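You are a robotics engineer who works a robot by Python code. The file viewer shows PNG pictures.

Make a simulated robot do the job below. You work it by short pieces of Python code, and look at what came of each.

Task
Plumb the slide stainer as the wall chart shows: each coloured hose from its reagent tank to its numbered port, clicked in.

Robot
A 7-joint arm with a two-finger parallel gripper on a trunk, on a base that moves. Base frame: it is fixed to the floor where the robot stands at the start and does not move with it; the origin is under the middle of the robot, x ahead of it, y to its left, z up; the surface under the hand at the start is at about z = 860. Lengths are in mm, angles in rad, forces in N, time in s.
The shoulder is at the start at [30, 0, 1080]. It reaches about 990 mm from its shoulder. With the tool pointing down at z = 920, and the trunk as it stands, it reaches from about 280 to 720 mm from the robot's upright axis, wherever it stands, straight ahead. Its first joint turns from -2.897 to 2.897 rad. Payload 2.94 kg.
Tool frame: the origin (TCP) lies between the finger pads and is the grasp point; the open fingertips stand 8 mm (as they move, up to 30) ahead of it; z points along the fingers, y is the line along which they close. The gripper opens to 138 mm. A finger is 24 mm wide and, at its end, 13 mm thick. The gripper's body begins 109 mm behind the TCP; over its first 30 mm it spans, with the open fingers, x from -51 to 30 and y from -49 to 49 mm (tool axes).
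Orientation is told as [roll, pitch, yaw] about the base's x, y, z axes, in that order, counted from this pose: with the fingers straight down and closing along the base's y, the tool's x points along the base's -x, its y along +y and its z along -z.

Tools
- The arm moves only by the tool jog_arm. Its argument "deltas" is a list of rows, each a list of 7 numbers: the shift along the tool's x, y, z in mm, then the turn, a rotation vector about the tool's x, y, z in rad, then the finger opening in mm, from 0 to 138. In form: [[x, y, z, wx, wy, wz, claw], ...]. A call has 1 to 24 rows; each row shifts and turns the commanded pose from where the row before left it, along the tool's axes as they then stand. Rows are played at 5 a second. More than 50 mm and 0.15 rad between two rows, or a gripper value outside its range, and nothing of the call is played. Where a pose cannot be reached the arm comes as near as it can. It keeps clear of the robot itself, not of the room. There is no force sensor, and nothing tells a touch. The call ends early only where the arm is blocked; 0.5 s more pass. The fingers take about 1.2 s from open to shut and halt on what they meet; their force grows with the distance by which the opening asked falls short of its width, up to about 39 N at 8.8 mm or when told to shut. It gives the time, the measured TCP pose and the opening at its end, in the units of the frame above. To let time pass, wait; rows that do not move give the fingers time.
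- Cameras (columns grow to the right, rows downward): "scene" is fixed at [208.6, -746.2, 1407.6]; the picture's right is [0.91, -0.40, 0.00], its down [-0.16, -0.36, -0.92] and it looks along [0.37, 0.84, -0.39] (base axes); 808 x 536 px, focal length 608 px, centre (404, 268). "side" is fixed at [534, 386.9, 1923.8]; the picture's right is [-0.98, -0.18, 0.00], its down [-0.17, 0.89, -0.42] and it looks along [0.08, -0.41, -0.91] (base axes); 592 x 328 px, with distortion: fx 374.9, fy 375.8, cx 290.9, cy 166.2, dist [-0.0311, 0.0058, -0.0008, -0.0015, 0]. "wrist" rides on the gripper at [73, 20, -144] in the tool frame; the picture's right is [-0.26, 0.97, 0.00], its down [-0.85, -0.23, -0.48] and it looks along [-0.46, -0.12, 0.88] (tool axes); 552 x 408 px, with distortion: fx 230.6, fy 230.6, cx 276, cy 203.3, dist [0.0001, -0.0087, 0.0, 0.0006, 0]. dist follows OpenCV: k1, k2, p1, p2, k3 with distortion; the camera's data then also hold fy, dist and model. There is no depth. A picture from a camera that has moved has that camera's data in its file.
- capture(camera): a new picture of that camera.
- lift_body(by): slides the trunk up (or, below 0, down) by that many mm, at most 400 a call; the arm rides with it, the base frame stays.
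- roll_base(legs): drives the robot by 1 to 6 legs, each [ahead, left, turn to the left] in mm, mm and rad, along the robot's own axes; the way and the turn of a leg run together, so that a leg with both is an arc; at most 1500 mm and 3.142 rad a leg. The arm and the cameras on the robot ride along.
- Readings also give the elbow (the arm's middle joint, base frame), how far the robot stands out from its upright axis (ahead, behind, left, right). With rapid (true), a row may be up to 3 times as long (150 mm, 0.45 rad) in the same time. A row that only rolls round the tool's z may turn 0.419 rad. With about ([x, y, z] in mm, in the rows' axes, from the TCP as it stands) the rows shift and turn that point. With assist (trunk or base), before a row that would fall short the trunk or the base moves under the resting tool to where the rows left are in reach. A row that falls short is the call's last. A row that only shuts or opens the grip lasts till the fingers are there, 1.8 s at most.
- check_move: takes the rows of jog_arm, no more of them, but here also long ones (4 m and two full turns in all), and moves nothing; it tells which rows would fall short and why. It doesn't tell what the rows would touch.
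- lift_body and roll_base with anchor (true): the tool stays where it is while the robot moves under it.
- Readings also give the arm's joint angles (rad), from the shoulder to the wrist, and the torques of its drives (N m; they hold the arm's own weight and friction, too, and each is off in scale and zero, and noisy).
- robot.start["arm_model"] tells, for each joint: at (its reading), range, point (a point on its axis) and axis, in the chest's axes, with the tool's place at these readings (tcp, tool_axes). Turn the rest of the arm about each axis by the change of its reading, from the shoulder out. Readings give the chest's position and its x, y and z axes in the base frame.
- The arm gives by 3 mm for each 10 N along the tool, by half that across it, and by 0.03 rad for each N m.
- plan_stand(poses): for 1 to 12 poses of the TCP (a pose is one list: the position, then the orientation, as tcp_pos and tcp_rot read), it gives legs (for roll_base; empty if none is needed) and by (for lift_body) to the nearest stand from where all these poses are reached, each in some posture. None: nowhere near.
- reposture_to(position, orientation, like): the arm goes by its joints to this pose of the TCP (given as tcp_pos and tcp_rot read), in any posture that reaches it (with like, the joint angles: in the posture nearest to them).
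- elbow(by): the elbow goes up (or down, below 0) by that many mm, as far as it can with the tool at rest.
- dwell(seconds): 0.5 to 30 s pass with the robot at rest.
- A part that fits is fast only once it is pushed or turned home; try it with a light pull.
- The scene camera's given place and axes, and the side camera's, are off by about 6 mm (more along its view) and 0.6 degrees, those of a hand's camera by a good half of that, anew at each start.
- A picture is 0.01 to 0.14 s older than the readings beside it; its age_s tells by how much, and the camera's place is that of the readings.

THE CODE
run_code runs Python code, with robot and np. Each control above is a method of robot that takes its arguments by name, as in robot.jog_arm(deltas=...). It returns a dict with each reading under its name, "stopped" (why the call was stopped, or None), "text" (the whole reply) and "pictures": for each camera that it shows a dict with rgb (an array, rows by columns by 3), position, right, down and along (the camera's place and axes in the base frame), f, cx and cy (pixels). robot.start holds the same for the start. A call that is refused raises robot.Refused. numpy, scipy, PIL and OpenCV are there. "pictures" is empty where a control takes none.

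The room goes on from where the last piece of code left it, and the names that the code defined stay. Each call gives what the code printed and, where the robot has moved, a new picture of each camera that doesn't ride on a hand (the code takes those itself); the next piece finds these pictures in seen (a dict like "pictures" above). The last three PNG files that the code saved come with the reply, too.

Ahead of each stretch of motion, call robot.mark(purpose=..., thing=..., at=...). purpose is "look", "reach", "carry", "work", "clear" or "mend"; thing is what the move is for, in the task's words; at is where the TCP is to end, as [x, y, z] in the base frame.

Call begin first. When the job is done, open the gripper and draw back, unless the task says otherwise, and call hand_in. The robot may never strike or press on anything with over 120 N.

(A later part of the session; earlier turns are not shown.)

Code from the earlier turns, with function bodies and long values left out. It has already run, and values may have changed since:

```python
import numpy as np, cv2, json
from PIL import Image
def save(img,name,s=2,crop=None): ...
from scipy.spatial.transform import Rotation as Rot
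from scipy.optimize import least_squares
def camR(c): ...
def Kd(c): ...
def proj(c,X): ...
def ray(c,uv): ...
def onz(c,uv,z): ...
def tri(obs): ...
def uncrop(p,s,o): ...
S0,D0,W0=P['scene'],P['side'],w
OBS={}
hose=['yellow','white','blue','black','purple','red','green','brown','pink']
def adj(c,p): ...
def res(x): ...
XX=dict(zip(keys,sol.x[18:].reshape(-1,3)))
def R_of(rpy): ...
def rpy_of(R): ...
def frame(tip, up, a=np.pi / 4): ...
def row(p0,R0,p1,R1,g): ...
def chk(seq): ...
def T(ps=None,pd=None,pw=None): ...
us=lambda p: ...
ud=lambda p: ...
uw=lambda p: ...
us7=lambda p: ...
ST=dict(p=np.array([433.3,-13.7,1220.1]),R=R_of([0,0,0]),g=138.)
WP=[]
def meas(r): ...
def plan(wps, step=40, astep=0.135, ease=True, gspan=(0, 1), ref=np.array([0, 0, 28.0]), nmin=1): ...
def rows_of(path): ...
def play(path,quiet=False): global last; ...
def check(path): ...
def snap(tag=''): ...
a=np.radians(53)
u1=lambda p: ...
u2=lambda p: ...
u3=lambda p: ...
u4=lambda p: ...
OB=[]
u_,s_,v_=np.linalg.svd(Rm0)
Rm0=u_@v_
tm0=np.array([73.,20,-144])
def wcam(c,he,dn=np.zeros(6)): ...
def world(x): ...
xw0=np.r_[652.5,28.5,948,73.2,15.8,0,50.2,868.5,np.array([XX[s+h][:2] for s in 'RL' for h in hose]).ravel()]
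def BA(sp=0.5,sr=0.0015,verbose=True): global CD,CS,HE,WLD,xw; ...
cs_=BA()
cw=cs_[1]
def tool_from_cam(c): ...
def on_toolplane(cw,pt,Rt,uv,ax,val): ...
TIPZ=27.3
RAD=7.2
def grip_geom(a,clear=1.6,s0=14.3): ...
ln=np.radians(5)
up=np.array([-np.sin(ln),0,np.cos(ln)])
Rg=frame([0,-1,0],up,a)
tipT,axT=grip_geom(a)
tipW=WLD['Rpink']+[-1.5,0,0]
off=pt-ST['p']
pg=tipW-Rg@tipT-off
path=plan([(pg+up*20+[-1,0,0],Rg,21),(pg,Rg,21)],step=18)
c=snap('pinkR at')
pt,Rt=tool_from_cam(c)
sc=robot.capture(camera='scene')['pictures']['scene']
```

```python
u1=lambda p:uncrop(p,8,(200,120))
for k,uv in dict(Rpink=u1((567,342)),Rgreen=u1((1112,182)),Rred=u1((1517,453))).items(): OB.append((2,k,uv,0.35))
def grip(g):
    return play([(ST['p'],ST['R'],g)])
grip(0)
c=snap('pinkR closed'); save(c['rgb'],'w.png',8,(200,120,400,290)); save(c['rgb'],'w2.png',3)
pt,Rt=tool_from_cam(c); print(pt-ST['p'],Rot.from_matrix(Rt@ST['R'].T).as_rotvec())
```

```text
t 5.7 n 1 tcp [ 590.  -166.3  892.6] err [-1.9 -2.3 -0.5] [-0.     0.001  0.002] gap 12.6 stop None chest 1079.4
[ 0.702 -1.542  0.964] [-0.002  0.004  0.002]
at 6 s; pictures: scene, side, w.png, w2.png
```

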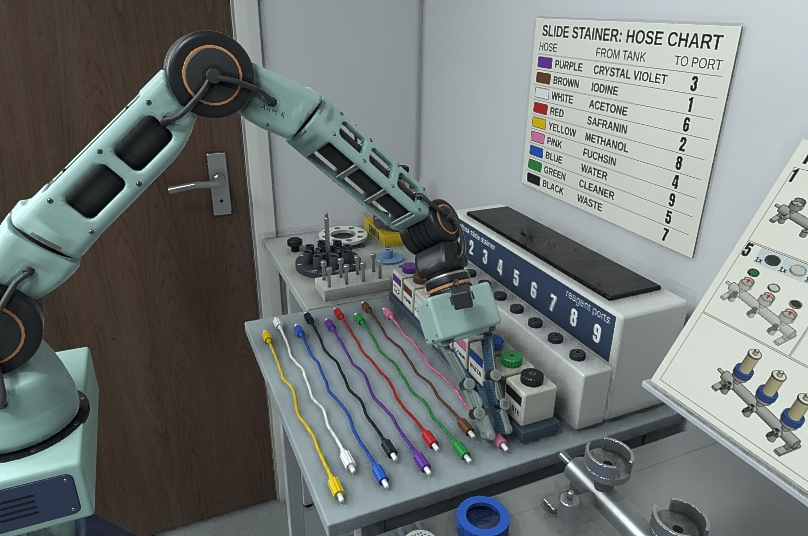

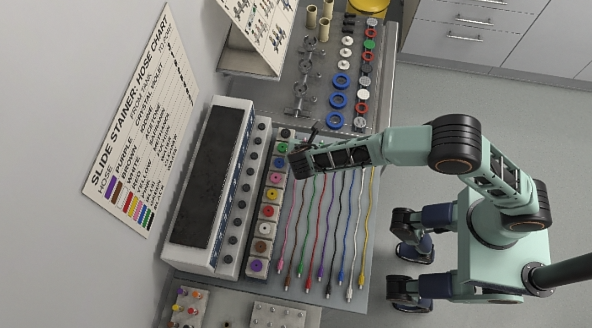

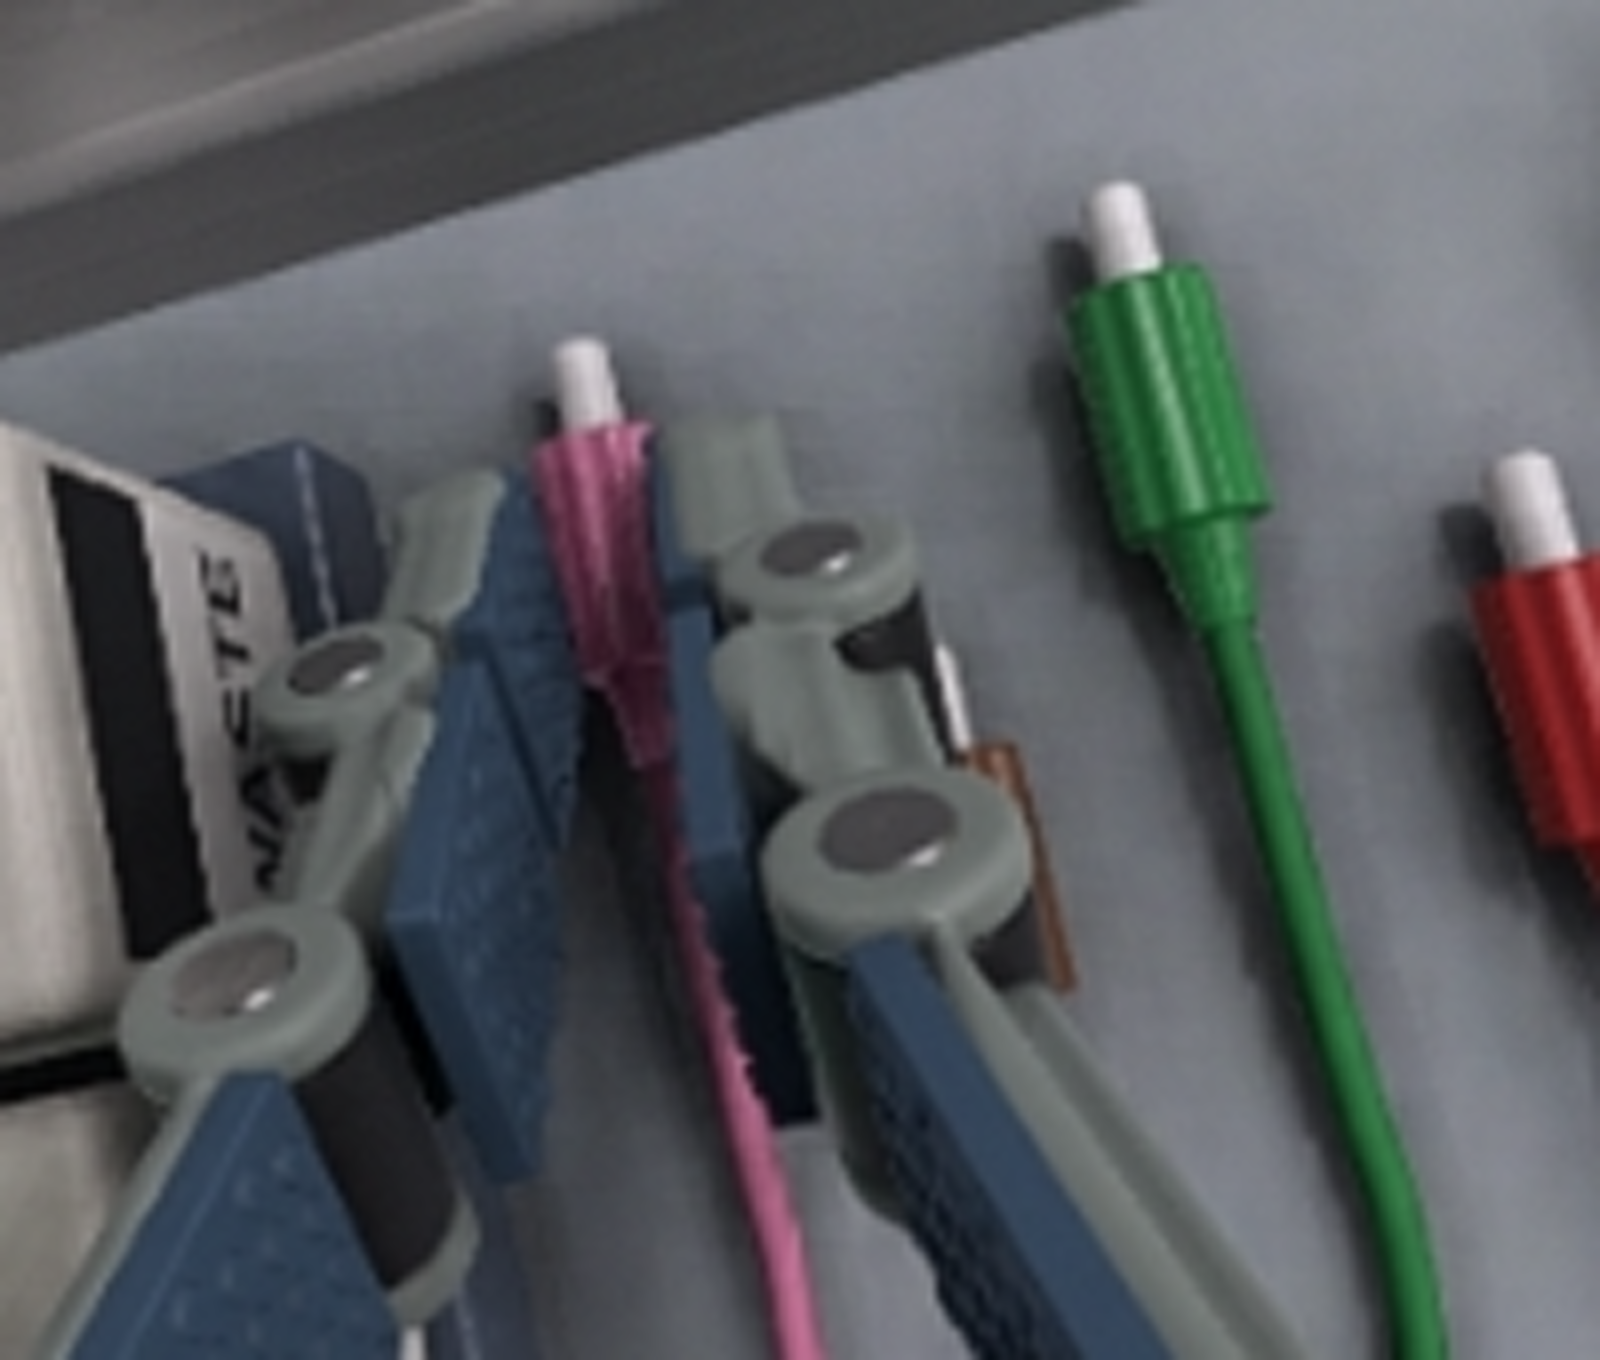

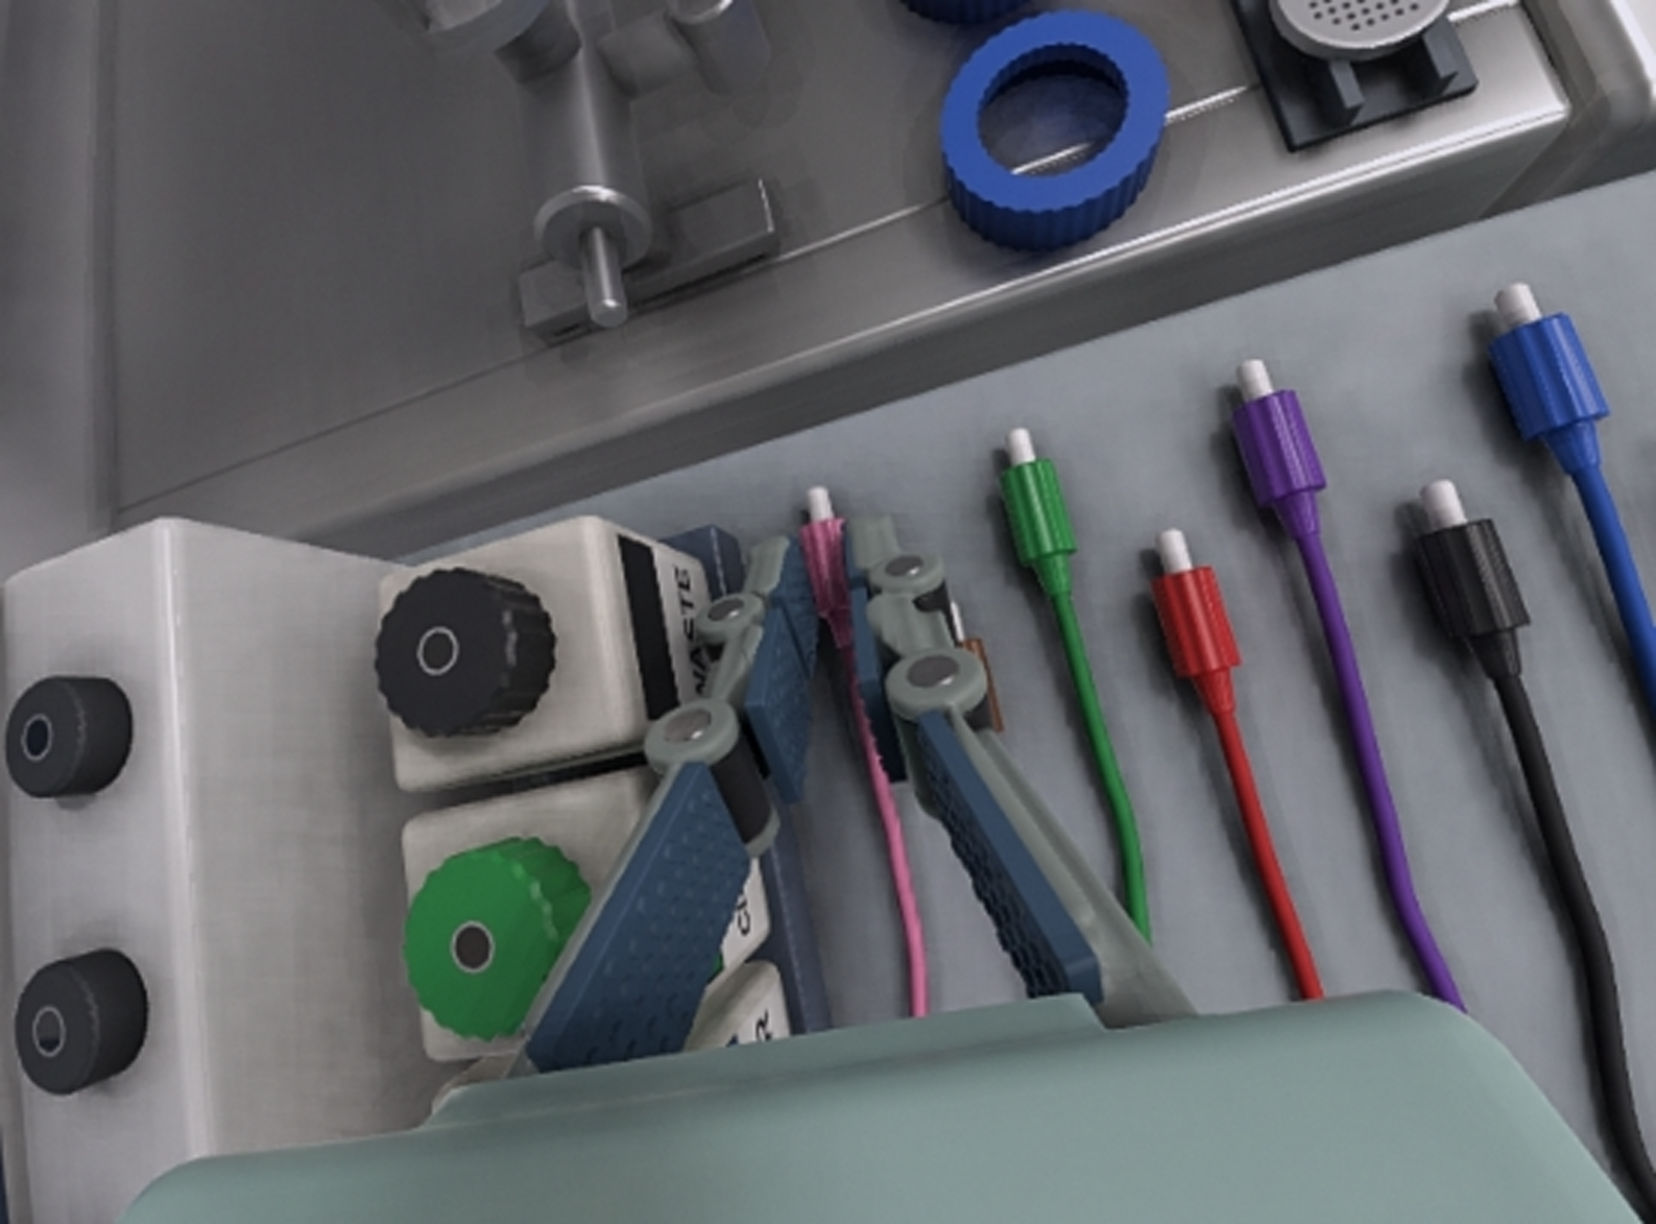

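```python
for k,uv in dict(Rpurple=u3((1249,361)),Rblue=u3((1510,285)),Rblack=u3((1435,482)),t9=u3((437,650)),t8=u3((472,947)),p9=u3((36,738)),p8=u3((49,1031))).items(): OB.append((2,k,uv,0.35))
cs_=BA()
cw=cs_[2]
def true_tool(cw):
    # tool pose from a calibrated wrist camera
    Rm=Rm0@Rot.from_rotvec(HE[3:]).as_matrix(); tm=tm0+Rm0@HE[:3]
    R=camR(cw)@Rm.T; return cw['position']-R@tm,R
pt,Rt=true_tool(cw)
tipW=onz(cw,u1((578,338)),xw[7])[0]; tipT=Rt.T@(tipW-pt); axT=Rt.T@np.array([0,-1.,0]); print(tipT,axT,grip_geom(a), pt-ST['p'])
axT[1]=0; axT/=np.linalg.norm(axT); ah=np.arctan2(axT[0],axT[2])
Ri=frame([0,0,-1],[-1,0,0],ah)
tgt=WLD['t6']+[0,0,9]; pi_=tgt-Ri@tipT-np.array([-0.5,-1.5,0.5])
def slerp(Ra,Rb,f): return Ra@Rot.from_rotvec(f*Rot.from_matrix(Ra.T@Rb).as_rotvec()).as_matrix()
def at_tip(X,R,tT=None): return np.array(X,float)-R@(tipT if tT is None else tT)
R1=slerp(Rg,Ri,0.04);R2=slerp(Rg,Ri,0.55);R3=slerp(Rg,Ri,0.95)
wps=[(at_tip([586,-198,915],R1),R1,0),(at_tip([605,-115,1000],R2),R2,0),(at_tip([645,-25,990],R3),R3,0),(pi_,Ri,0)]
path=plan(wps); check(path)
for q,Q,g in path: print((q+Q@tipT).round(0),(q+Q@np.array([-40,-49,-109])).round(0),(q+Q@np.array([90,20,-150])).round(0))
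```

```text
0 rms px 0.18 32 [-0.031  0.028  0.098 -0.001 -0.     0.001]
1 rms px 0.14 12 [ 0.5   -0.593 -0.597 -0.    -0.    -0.001]
2 rms px 0.11 10 [-0.518  0.347  0.422  0.     0.001 -0.   ]
scene rms px 0.22 36 
side rms px 0.18 35 
cams [ 6.352 15.004 -3.534 -0.009 -0.003  0.004 -2.253  3.018  6.344 -0.005  0.    -0.001] 
HE [ 0.18  -3.736  0.738 -0.001 -0.002 -0.001] [0.978 1.01  1.934 0.002 0.002 0.003] 
world [650.574  32.661 948.992  73.044  15.859   0.001  50.032 870.045] [1.189 0.986 1.937 0.314 0.29  0.003 0.11  2.015]
[17.394  1.19  43.857] [0.798 0.001 0.603] (array([18.098,  0.   , 42.969]), array([0.799, 0.   , 0.602])) [ 0.189 -1.168  1.461]
18 every row is in reach
[ 590. -202.  888.] [633. -67. 983.] [ 551. -146. 1085.]
[ 586. -196.  920.] [ 630.  -68. 1023.] [ 541. -149. 1117.]
[ 585. -189.  938.] [ 631.  -73. 1054.] [ 529. -153. 1135.]
[ 586. -181.  954.] [ 631.  -77. 1082.] [ 518. -156. 1149.]
[ 588. -171.  968.] [ 630.  -81. 1107.] [ 507. -156. 1159.]
[ 590. -161.  980.] [ 628.  -85. 1128.] [ 497. -154. 1166.]
[ 593. -150.  990.] [ 625.  -88. 1146.] [ 488. -150. 1169.]
[ 597. -138.  996.] [ 622.  -91. 1159.] [ 479. -144. 1167.]
[ 601. -126. 1000.] [ 617.  -93. 1167.] [ 470. -136. 1161.]
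[ 605. -114. 1000.] [ 611.  -95. 1170.] [ 462. -126. 1150.]
[ 610. -101.  998.] [ 604.  -95. 1169.] [ 456. -114. 1137.]
[616. -86. 997.] [ 598.  -93. 1167.] [ 451.  -98. 1124.]
[622. -71. 996.] [ 591.  -89. 1163.] [ 448.  -80. 1109.]
[629. -56. 994.] [ 584.  -84. 1157.] [ 447.  -61. 1095.]
[636. -42. 993.] [ 578.  -79. 1149.] [ 447.  -41. 1080.]
[643. -29. 991.] [ 571.  -73. 1139.] [ 449.  -20. 1064.]
[649. -19. 970.] [ 565.  -68. 1110.] [ 452.   -2. 1032.]
[651. -16. 957.] [ 564.  -66. 1095.] [ 453.    3. 1016.]
at 6 s; pictures: scene, side
```

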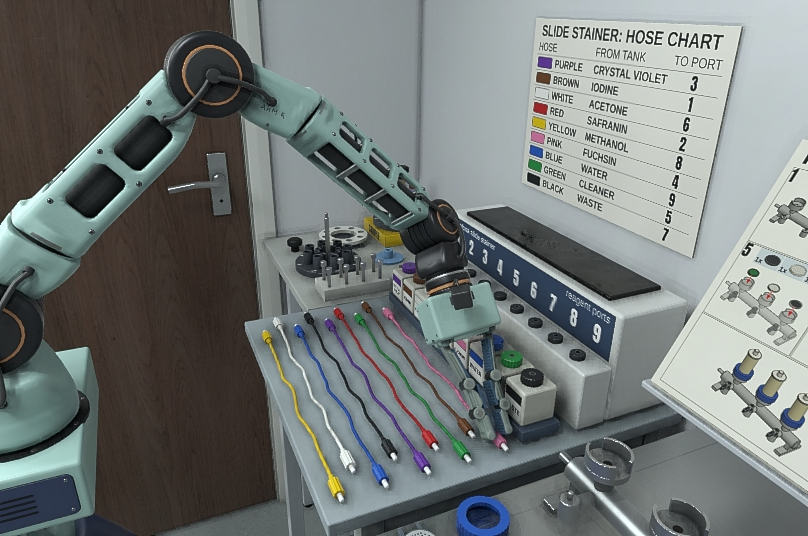

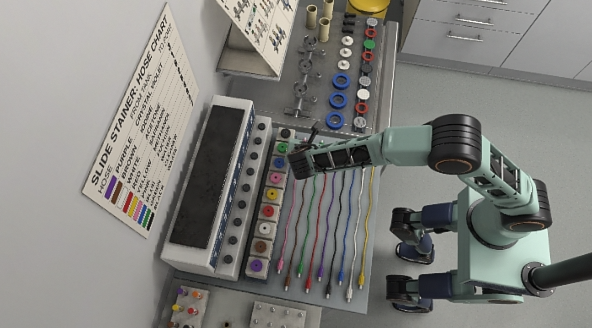

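```python
wps=[(at_tip([586,-192,915],R1),R1,0),(at_tip([605,-100,995],R2),R2,0),(at_tip([645,-23,985],R3),R3,0),(pi_,Ri,0)]
path=plan(wps)
robot.mark(purpose='carry',thing='pink hose to the fuchsin tank',at=list(pi_-[0,0,20]))
play(path); print(last['joint angles'])
c=snap('t6 pre'); save(c['rgb'],'w.png',3); save(c['rgb'],'w2.png',12,(220,120,340,230))
sc=robot.capture(camera='scene')['pictures']['scene']; save(sc['rgb'],'s.png',14,(435,260,525,350))
```

```text
t 9.6 n 17 tcp [624.4 -17.4 997. ] err [-2.2 -0.3 -0.8] [-0.002 -0.001  0.002] gap 12.6 stop None chest 1079.4
[0.546, 0.332, 0.562, 2.185, 0.367, -0.274, -0.501]
at 10 s; pictures: scene, side, w.png, w2.png, s.png
```

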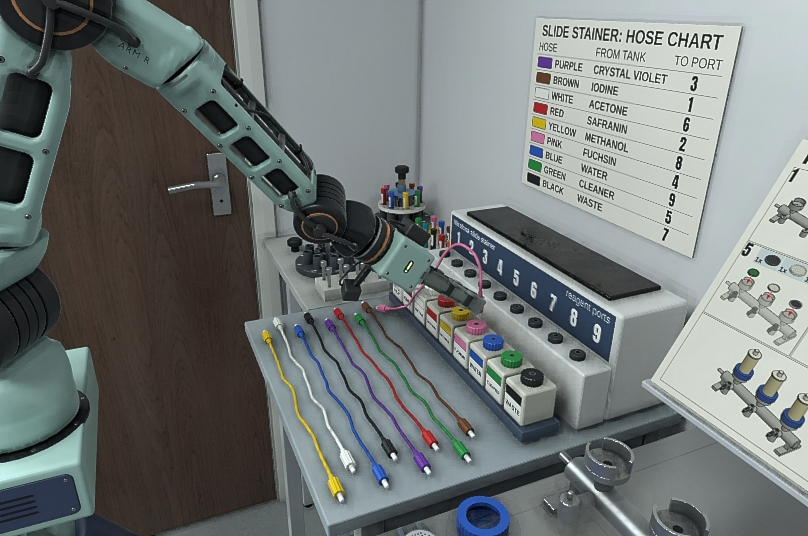

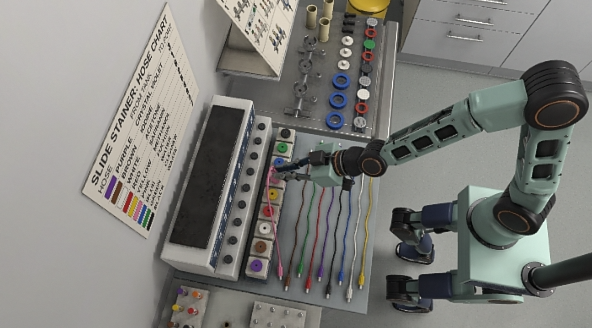

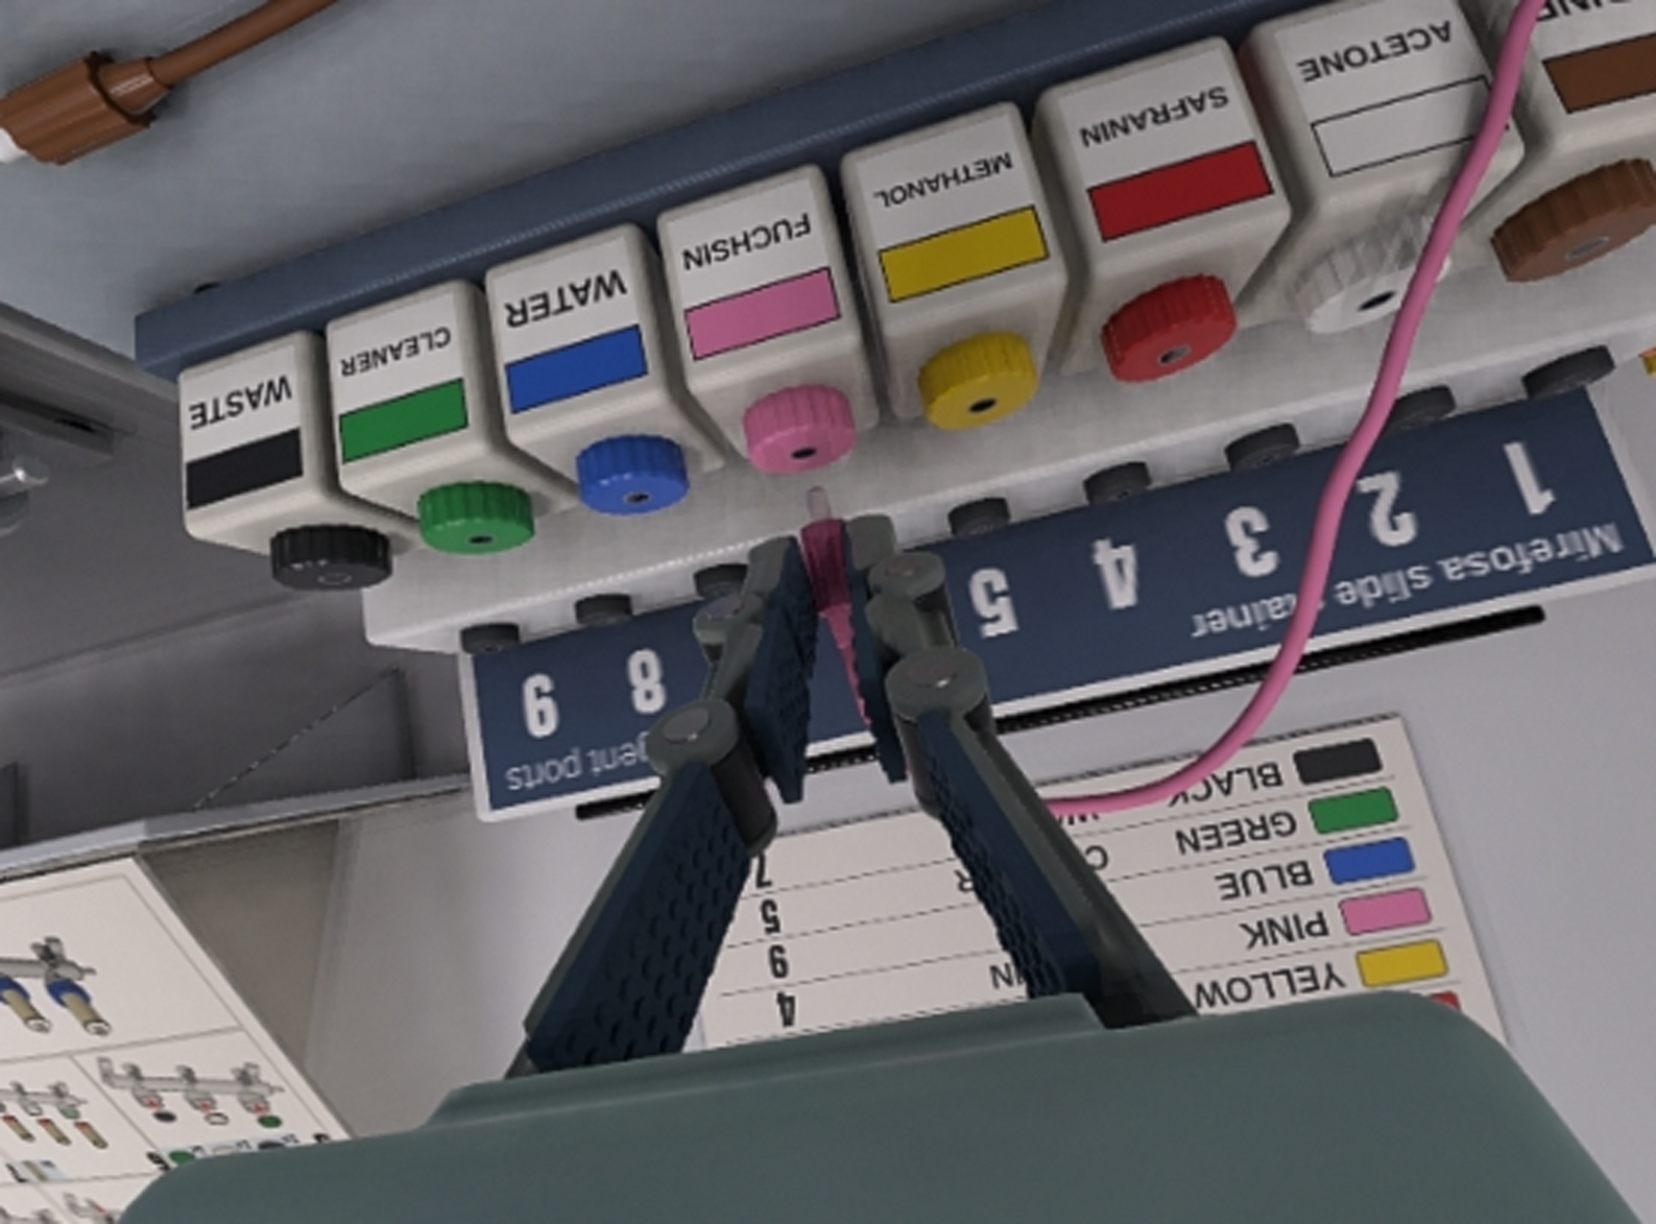

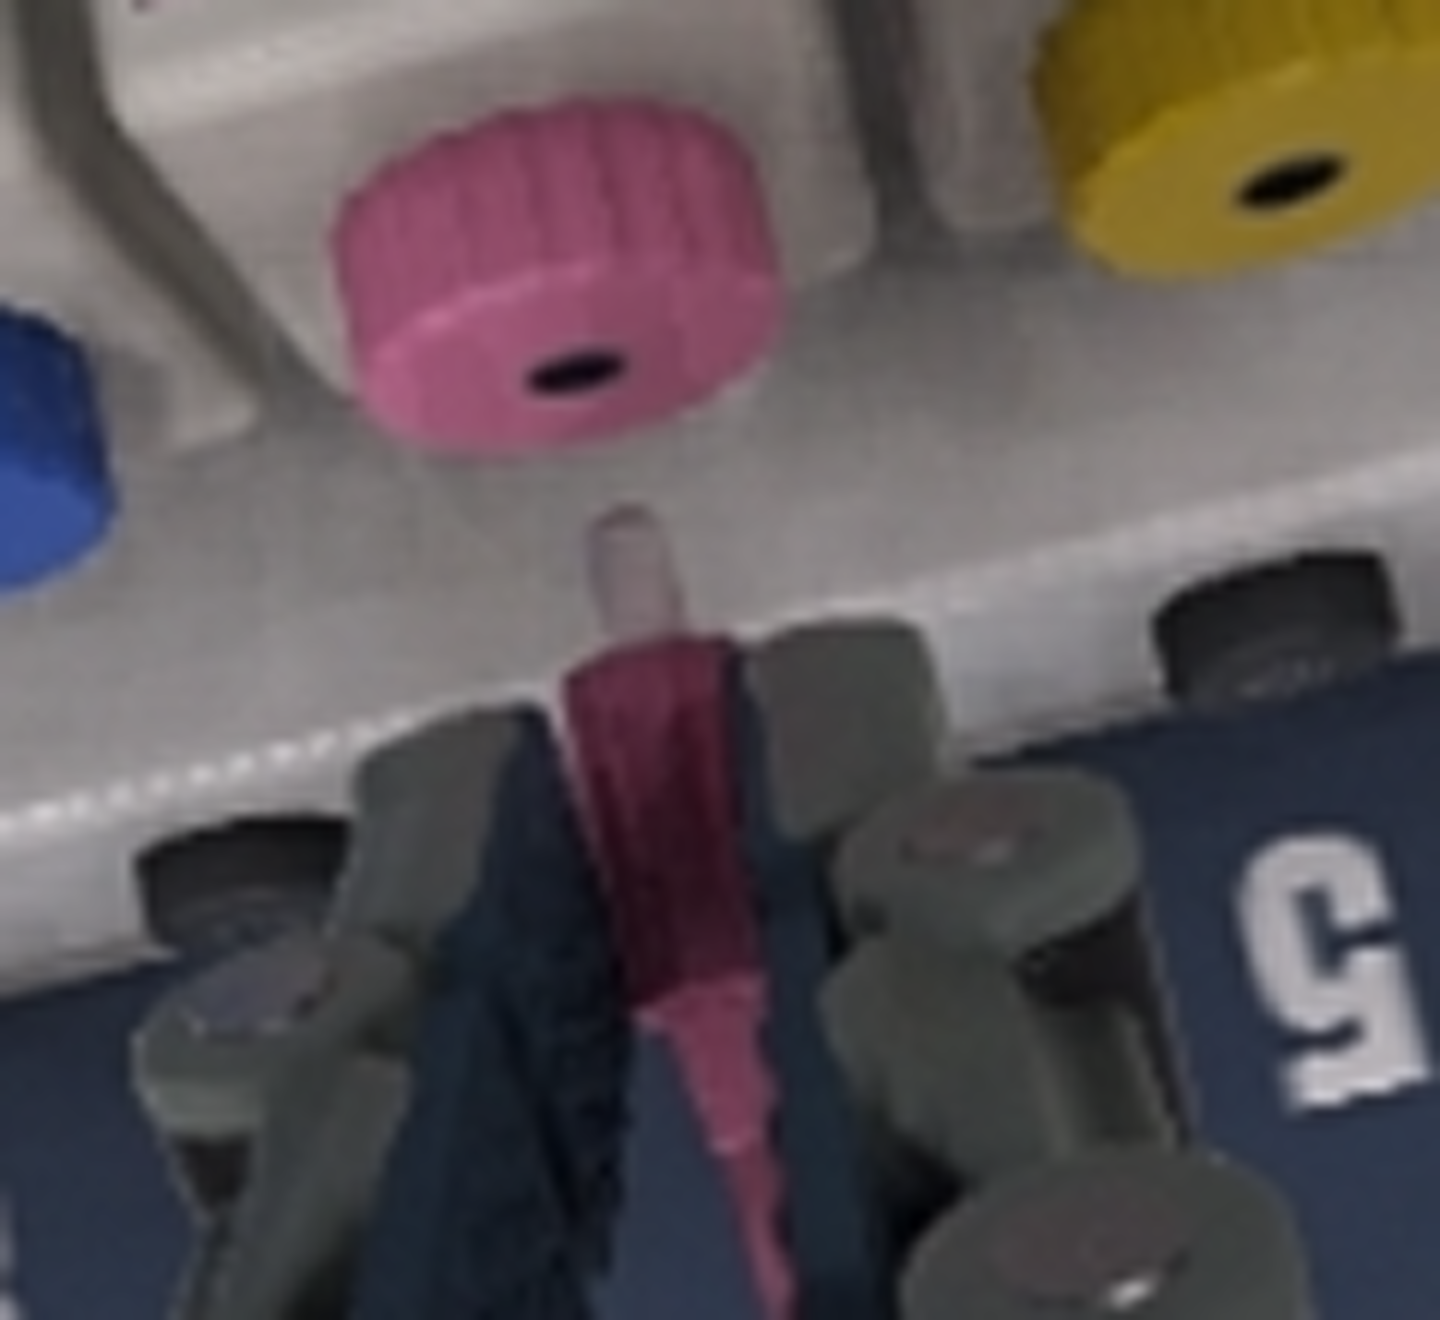

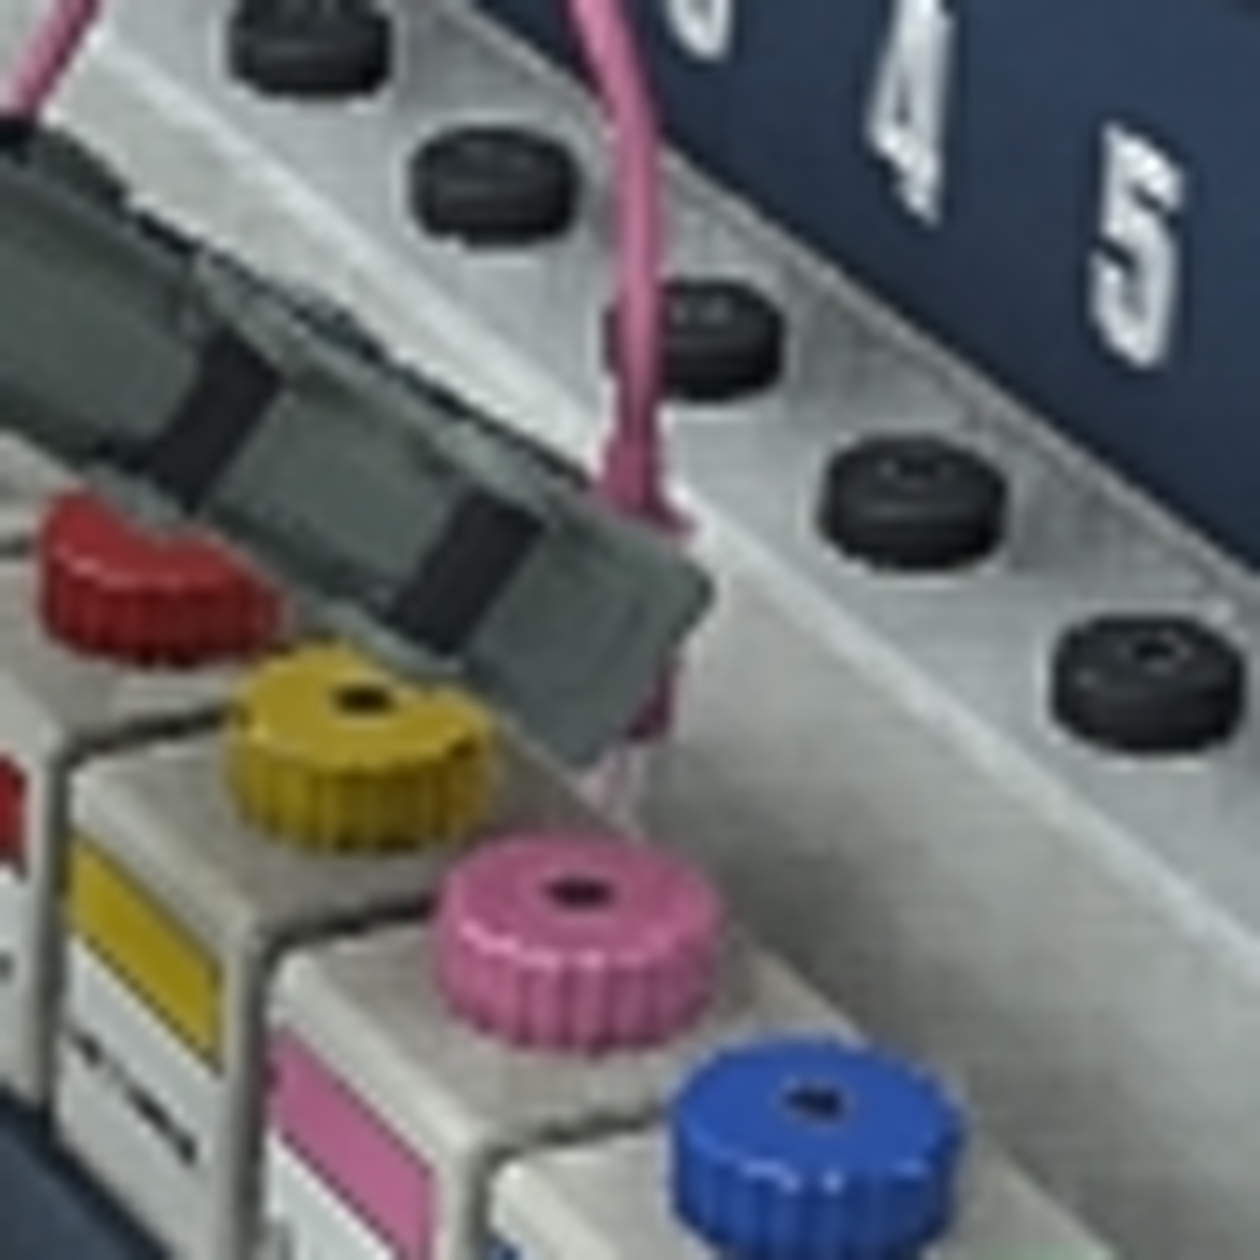

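```python
from scipy.ndimage import map_coordinates
def samp(img,uv,order=3):
    return np.stack([map_coordinates(img[...,k].astype(float),[uv[:,1],uv[:,0]],order=order,mode='nearest') for k in range(3)],-1)
gx,gy=np.meshgrid(np.arange(-10,10.01,.4),np.arange(-10,10.01,.4)); GR=np.hypot(gx,gy).ravel(); GP=np.c_[gx.ravel(),gy.ravel(),0*gx.ravel()]
def find_hole(cam,X,rin=5.8,rout=9.):
    X=np.array(X,float); img=cam['rgb']; H,Wd=img.shape[:2]; d=np.zeros(2); uv0=proj(cam,X)[0]
    if not(6<uv0[0]<Wd-6 and 6<uv0[1]<H-6): return None
    base=proj(cam,X+GP); x0,y0=np.maximum(0,(base.min(0)-10).astype(int)); x1,y1=(base.max(0)+11).astype(int); sub=img[y0:y1,x0:x1]
    for it in range(8):
        I=samp(sub,base+d-[x0,y0],1); ann=(GR>rin)&(GR<rout)
        bg=np.median(I[ann],0); D=np.linalg.norm(I-bg,axis=1); sp=np.percentile(D[ann],80)
        wgt=np.clip(D-max(sp,0.25*D[GR<rin].max()),0,None)*(GR<rin+(1.5 if it<2 else 0))
        if wgt.sum()<=0: return None
        d=d+((base-uv0)*wgt[:,None]).sum(0)/wgt.sum()
    return uv0+d,np.percentile(D[GR<3.6],80),np.percentile(D[ann],95)
cw=wcam(c,HE); i=len(WP)-1
for k in range(1,10):
    r_=find_hole(cw,WLD['t%d'%k])
    if r_: print(k,r_[0].round(2),(r_[0]-proj(cw,WLD['t%d'%k])[0]).round(2),round(r_[1]),round(r_[2]),((r_[0]+.5)*3).round())
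for j in (0,2):
  for k in ['t3','t4','t5','t6','t7','t8','t9','p8','p9']:
    r_=find_hole(cs_[j],WLD[k])
    if r_: print(j,k,r_[0].round(2),(r_[0]-proj(cs_[j],WLD[k])[0]).round(2),round(r_[1]),round(r_[2]))
for k in range(1,10):
    r_=find_hole(CS,WLD['t%d'%k])
    if r_: print('scene',k,r_[0].round(2),(r_[0]-proj(CS,WLD['t%d'%k])[0]).round(2),round(r_[1]),round(r_[2]))
```

```text
2 [530.68  81.11] [ 2.53 -1.92] 21 6 [1594.  245.]
3 [458.49  99.87] [-0.27 -0.93] 213 127 [1377.  301.]
4 [390.14 118.05] [-1.37 -0.45] 67 12 [1172.  356.]
5 [327.02 134.79] [-1.13 -0.57] 156 11 [983. 406.]
6 [267.72 150.6 ] [-1.17 -0.59] 145 23 [805. 453.]
7 [212.39 165.55] [-1.07 -0.46] 96 11 [639. 498.]
8 [159.65 179.47] [-1.89 -0.45] 85 7 [480. 540.]
9 [110.68 192.82] [-2.33 -0.17] 25 10 [334. 580.]
0 t3 [371.6  213.79] [0.01 0.42] 213 6
0 t4 [347.5 219.1] [-0.05  0.44] 53 7
0 t5 [324.02 224.23] [-0.1   0.41] 143 11
0 t6 [301.21 229.21] [-0.08  0.36] 141 7
0 t7 [278.86 234.1 ] [-0.18  0.36] 68 6
0 t8 [257.22 238.74] [-0.14  0.22] 63 6
0 t9 [236.07 243.51] [-0.13  0.33] 23 7
0 p8 [266.23 267.71] [-0.1   0.48] 28 34
0 p9 [245.66 271.97] [-0.18  0.59] 21 59
2 t4 [261.29 369.37] [-4.2  -2.19] 54 105
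2 t8 [157.53 314.4 ] [ 0.43 -0.7 ] 63 13
2 t9 [146.25 216.42] [ 0.97 -0.24] 52 2
2 p8 [ 16.8  342.47] [ 0.89 -0.91] 40 6
2 p9 [ 13.24 245.59] [1.61 0.01] 41 6
scene 1 [409.68 264.49] [-0.25  0.23] 34 14
scene 2 [421.17 274.45] [0.05 0.21] 21 7
scene 3 [433.17 285.26] [-0.02  0.24] 209 19
scene 4 [446.11 296.9 ] [-0.15  0.23] 58 15
scene 5 [460.49 309.51] [0.05 0.19] 169 27
scene 6 [475.93 323.32] [0.06 0.23] 158 10
scene 7 [492.92 338.29] [0.17 0.14] 89 13
scene 8 [511.43 354.73] [0.15 0.04] 84 12
scene 9 [531.82 373.05] [0.11 0.12] 56 7
at 10 s; pictures: none, as the robot has not moved
```

```python
from scipy.ndimage import gaussian_filter1d
PL=dict(rs=3.05,ls=11.,rb=7.1,lb=24.5)
def unit(v): v=np.array(v,float); return v/np.linalg.norm(v)
def sil(cam,tip,ax,parts,pl=None):
    pl=pl or PL; ax=unit(ax); v=unit(cam['position']-(tip-ax*15)); n=unit(np.cross(ax,v)); m=np.cross(n,ax)  # m toward camera
    Pn=[]; sg=-1. if ax@v>0 else 1.   # side of an end circle that shows toward the tip
    sg=-sg*-1
    def side(r,ss,sgn):
        for s in ss: Pn.append((tip-ax*s+sgn*r*n,sgn*n))
    if 'stem' in parts:
        for sgn in (1,-1): side(pl['rs'],np.linspace(2,pl['ls']-3.5,6),sgn)
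    if 'tip' in parts:
        for th in (-.6,-.3,0,.3,.6):
            Pn.append((tip+2.2*(np.sin(th)*n+sg*np.cos(th)*m),ax))
    for nm,sgn in (('b+',1),('b-',-1)):
        if nm in parts: side(pl['rb'],np.linspace(pl['ls']+2.5,pl['ls']+pl['lb']-2.5,8),sgn)
    if 'front' in parts:
        for th in (-1.05,-.8,.8,1.05): Pn.append((tip-ax*pl['ls']+pl['rb']*.97*(np.sin(th)*n+sg*np.cos(th)*m),ax))
    if 'back' in parts:
        for th in (-1.15,-1.0,1.0,1.15): Pn.append((tip-ax*(pl['ls']+pl['lb'])+pl['rb']*.97*(np.sin(th)*n-sg*np.cos(th)*m),-ax))
    return np.array([p for p,_ in Pn]),np.array([q for _,q in Pn])
def edges(cam,X,N,rng=2.5,sig=1.6):
    uv=proj(cam,X); d=proj(cam,X+0.1*N)-uv; d/=np.linalg.norm(d,axis=1)[:,None]
    ts=np.arange(-rng-1,rng+1.001,.1); Pq=(uv[:,None]+ts[None,:,None]*d[:,None]).reshape(-1,2)
    x0,y0=np.maximum(0,(Pq.min(0)-8).astype(int)); x1,y1=(Pq.max(0)+9).astype(int); sub=cam['rgb'][y0:y1,x0:x1]
    if min(sub.shape[:2])<3: return uv,d,np.zeros(len(uv))
    I=samp(sub,Pq-[x0,y0]).reshape(len(uv),len(ts),3)
    G=np.linalg.norm(gaussian_filter1d(I,3,axis=1,order=1),axis=2)*10
    pk=np.zeros_like(G); pk[:,1:-1]=G[:,1:-1]*(G[:,1:-1]>=G[:,2:])*(G[:,1:-1]>=G[:,:-2]); pk[:,abs(ts)>rng]=0
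    j=(pk*np.exp(-ts**2/(2*sig**2))).argmax(1); st=pk[np.arange(len(j)),j]
    H,Wd=cam['rgb'].shape[:2]; st=st*((uv[:,0]>2)&(uv[:,0]<Wd-3)&(uv[:,1]>2)&(uv[:,1]<H-3))
    return uv+ts[j][:,None]*d,d,st
def fit_model(x0,views,prior,rngs=(3,2,1.2)):
    # views: list of (cam, fn(x)->(X,N)); prior(x)->residuals
    x=np.array(x0,float)
    for rng in rngs:
        E=[edges(cm,*fn(x),rng=rng,sig=rng*.7) for cm,fn in views]
        def f(y): return np.concatenate([((proj(cm,fn(y)[0])-e[0])*e[1]).sum(1)*np.clip(e[2]/20,0,1)/0.3 for (cm,fn),e in zip(views,E)]+[prior(y)])
        s=least_squares(f,x,loss='cauchy',f_scale=1.3,x_scale='jac'); x=s.x
    return x,np.sqrt(np.diag(np.linalg.inv(s.jac.T@s.jac+1e-9*np.eye(len(x))))),np.median(abs(s.fun))*0.3
ALLP=('stem','tip','b+','b-','front','back')
def fit_flat(cams,xy,yaw,z=None,parts=ALLP,rngs=(4,2.5,1.2)):
    z=xw[7] if z is None else z
    fn=lambda cm:(lambda x:sil(cm,np.array([x[0],x[1],z]),[np.cos(x[2]),np.sin(x[2]),0],parts))
    x0=np.r_[xy[:2],yaw]
    return fit_model(x0,[(cm,fn(cm)) for cm in cams],lambda y:(y-x0)/[8,8,.3],rngs)
def overlay(cam,items,center,half,s,name=None):
    x0,y0=int(center[0]-half[0]),int(center[1]-half[1]); x0=max(0,x0);y0=max(0,y0)
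    im=cv2.resize(np.ascontiguousarray(cam['rgb'][y0:y0+2*half[1],x0:x0+2*half[0]]),None,fx=s,fy=s,interpolation=cv2.INTER_CUBIC)
    for X,col in items:
        for u in (proj(cam,X)-[x0,y0]+.5)*s-.5: cv2.circle(im,(int(round(u[0])),int(round(u[1]))),2,col,-1)
    if name: Image.fromarray(im).save(name)
    return im
# plug dimensions from the two close pictures
for j,hs in ((1,['pink','green','red','purple','blue']),(2,['pink','green','red','purple'])):
  for h in hs:
    cm=cs_[j]; z=xw[7]
    fn=lambda x:sil(cm,np.array([x[0],x[1],z]),[np.cos(x[2]),np.sin(x[2]),0],ALLP,dict(rs=x[3],ls=x[4],rb=x[5],lb=x[6]))
    x0=np.r_[WLD['R'+h][:2],-np.pi/2,3.05,11,7.1,24.5]
    x,sd,md=fit_model(x0,[(cm,fn)],lambda y:(y-x0)/[8,8,.3,1,2,1,2],(2,1.5,1.2)); print(j,h,x,md.round(2))
cm=cs_[2]; x,_,_=fit_flat([cm],WLD['Rgreen'],-np.pi/2)
overlay(cm,[(sil(cm,np.r_[x[:2],xw[7]],[np.cos(x[2]),np.sin(x[2]),0],ALLP)[0],(255,0,0))],proj(cm,WLD['Rgreen']+[0,20,0])[0],(30,35),12,'w.png');
```

```text
1 pink [ 594.912 -204.56    -1.568    2.845   10.786    6.898   23.256] 0.1
1 green [ 537.798 -204.611   -1.603    2.337   10.419    7.049   23.93 ] 0.11
1 red [ 510.345 -169.059   -1.576    2.945   10.729    6.885   24.271] 0.1
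1 purple [ 480.822 -204.436   -1.611    2.08    10.375    7.004   23.925] 0.17
1 blue [ 423.847 -204.234   -1.625    2.019   10.412    7.018   23.574] 0.12
2 pink [ 594.427 -204.4     -1.567    2.545   10.364    6.588   24.122] 0.14
2 green [ 537.83  -204.388   -1.6      2.391   10.301    6.895   24.097] 0.12
2 red [ 510.405 -169.02    -1.572    3.052   10.583    6.929   23.936] 0.09
2 purple [ 481.967 -204.793   -1.571    3.018   11.082    7.018   23.327] 0.1
at 10 s; pictures: w.png
```

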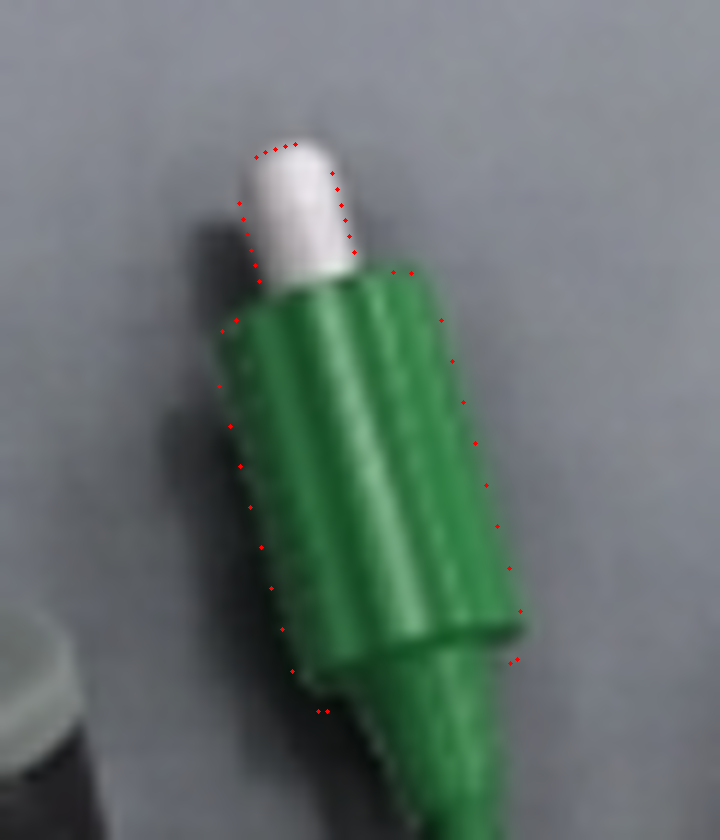

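```python
PL=dict(rs=2.95,ls=10.5,rb=6.95,lb=24.); RAD=7.
OBm=list(OB)
def port_sil(cam,X,r=11.,h=9.):
    # outline of a port collar: sides and far arc of the top, near arc of the foot
    v=cam['position']-X; v[2]=0; v=unit(v); n=np.cross([0,0,1],v); Pn=[]
    for th in np.linspace(-1.3,1.3,7):
        d=np.sin(th)*n-np.cos(th)*v; Pn.append((X+d*(r-.4)-[0,0,.3],d))
        d=np.sin(th)*n+np.cos(th)*v; Pn.append((X+d*r-[0,0,h],d))
    for s in (1,-1):
        for z in (.25,.5,.75): Pn.append((X+s*n*r-[0,0,h*z],s*n))
    return np.array([p for p,_ in Pn]),np.array([q for _,q in Pn])
for j,k in ((1,'p9'),(1,'p8'),(2,'p9'),(2,'p8')):
    cm=cs_[j]; X=onz(cm,find_hole(cm,WLD[k])[0],WLD[k][2])[0]
    x,sd,md=fit_model([11,9,0,0],[(cm,lambda x:port_sil(cm,X+[x[2],x[3],0],x[0],x[1]))],lambda y:(y-[11,9,0,0])/[3,3,1,1]); print(j,k,x,md)
im=[overlay(cs_[2],[(port_sil(cs_[2],WLD['p9'],*x[:2])[0],(255,0,0))],proj(cs_[2],WLD['p9'])[0],(35,30),10),overlay(CS,[(port_sil(CS,WLD['p9'],*x[:2])[0],(255,0,0))],proj(CS,WLD['p9'])[0],(14,12),25)]
Image.fromarray(np.hstack(im)).save('w.png')
```

```text
1 p9 [10.865  7.871 -1.008 -0.393] 0.10283602659173068
1 p8 [10.938  7.651 -0.389 -0.08 ] 0.11947055506907563
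2 p9 [10.829  7.7   -0.616 -0.07 ] 0.10154967214309746
2 p8 [10.841  7.799 -0.753  0.166] 0.08727616500433039
at 10 s; pictures: w.png
```

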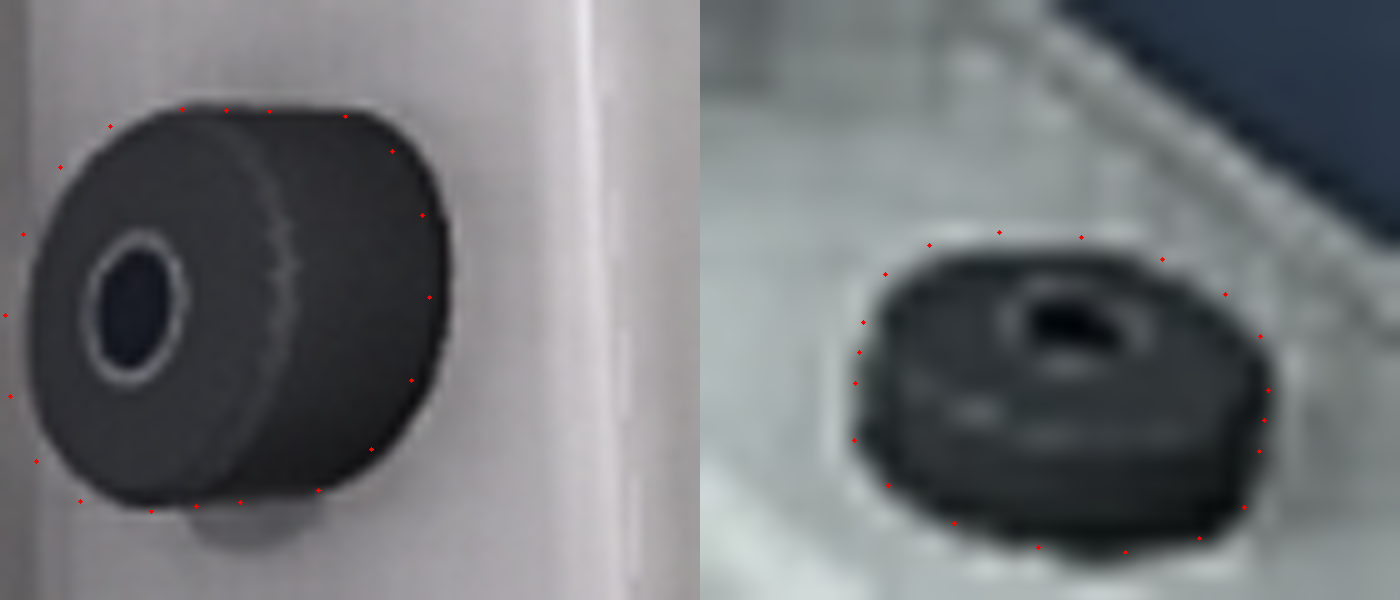

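```python
def find_port(cam,X):
    uv=proj(cam,X)[0]; H,Wd=cam['rgb'].shape[:2]
    if not(6<uv[0]<Wd-6 and 6<uv[1]<H-6): return None
    R=camR(cam); fn=lambda x:port_sil(cam,X+R[:,0]*x[0]+R[:,1]*x[1]-[0,0,.5],10.87,7.8)
    x,sd,md=fit_model([0,0],[(cam,fn)],lambda y:y/4.,(3,1.8,1.2))
    return proj(cam,X+R[:,0]*x[0]+R[:,1]*x[1])[0],md,sd
def mean_img(camera,n=3):
    cs=[robot.capture(camera=camera)['pictures'][camera] for _ in range(n)]
    c=dict(cs[-1]); c['rgb']=np.mean([k['rgb'] for k in cs],0).round().astype(np.uint8); return c
cs_[3]=wcam(WP[4]['c'],HE) if len(WP)>4 else None
print([ (i,k['tag']) for i,k in enumerate(WP)])
cs_[4]=wcam(WP[4]['c'],HE); del cs_[3]
OB=[]
vis={0:['t3','t4','t5','t6','t7','t8','t9']+['p%d'%k for k in range(2,10)],1:['t9','p9','p8'],2:['t8','t9','p8','p9'],4:['t4','t5','t6','t7','t8','t9'],
     'scene':['t%d'%k for k in range(1,10)]+['p%d'%k for k in range(1,10)],'side':['t%d'%k for k in range(3,9)]+['p%d'%k for k in range(1,10)]}
for j,ks in vis.items():
    cm=cs_[j]
    for k in ks:
        r_=find_hole(cm,WLD[k]) if k[0]=='t' else find_port(cm,WLD[k])
        OB.append((j,k,r_[0],0.15 if (k[0]=='p' or r_[1]>50) else 0.3))
visp={0:['R'+h for h in hose]+['L'+h for h in hose[:-1]],1:['R'+h for h in hose if h!='brown'],2:['Rpink','Rgreen','Rred','Rpurple','Rblue','Rblack'],'scene':['R'+h for h in hose]+['L'+h for h in hose]}
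for j,ks in visp.items():
    cm=cs_[j]
    for k in ks:
        yaw=-np.pi/2 if k[0]=='R' else np.pi/2; z=xw[7]; R=camR(cm)
        fn=lambda x:sil(cm,WLD[k]+R[:,0]*x[0]+R[:,1]*x[1],[0,np.sin(yaw),0],ALLP)
        x,sd,md=fit_model([0,0],[(cm,fn)],lambda y:y/4.,(2,1.5,1.2))
        OB.append((j,k,proj(cm,WLD[k]+R[:,0]*x[0]+R[:,1]*x[1])[0],0.3))
OB+= [(j,k,uv+[0,0.2],0.8) for j,k,uv,s in OBm if j=='side' and k[0] in 'RL']
cs_=BA(0.7,0.002)
for j,k,uv,s in OB:
    e=uv-proj(cs_[j],WLD[k])[0]
    if np.abs(e).max()>0.5: print(j,k,e)
```

```text
[(0, 'start'), (1, 'pinkR pre'), (2, 'pinkR at'), (3, 'pinkR closed'), (4, 't6 pre')]
0 rms px 0.11 32 [ 0.084  0.444  0.186 -0.004  0.001  0.001]
1 rms px 0.13 11 [ 0.236 -0.764 -0.634  0.    -0.001 -0.001]
2 rms px 0.11 10 [-0.497  0.414  0.565 -0.    -0.    -0.001]
4 rms px 0.14 6 [ 0.108 -0.524 -0.138 -0.     0.     0.003]
scene rms px 0.28 36 
side rms px 0.16 32 
cams [ 2.211 15.508 -4.428 -0.008 -0.004  0.001 -0.692  4.636  4.737 -0.006  0.002 -0.002] 
HE [ 1.129 -3.073  0.585  0.004 -0.002  0.   ] [0.834 0.722 1.133 0.002 0.001 0.002] 
world [650.173  32.892 948.394  73.106  15.965  -0.001  50.082 868.513] [0.978 0.861 1.066 0.197 0.155 0.002 0.108 1.23 ]
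scene Rwhite [-0.645 -1.359]
scene Rgreen [-0.747 -0.596]
scene Rpink [-0.531 -0.82 ]
scene Lblack [0.285 0.518]
at 10 s; pictures: none, as the robot has not moved
```

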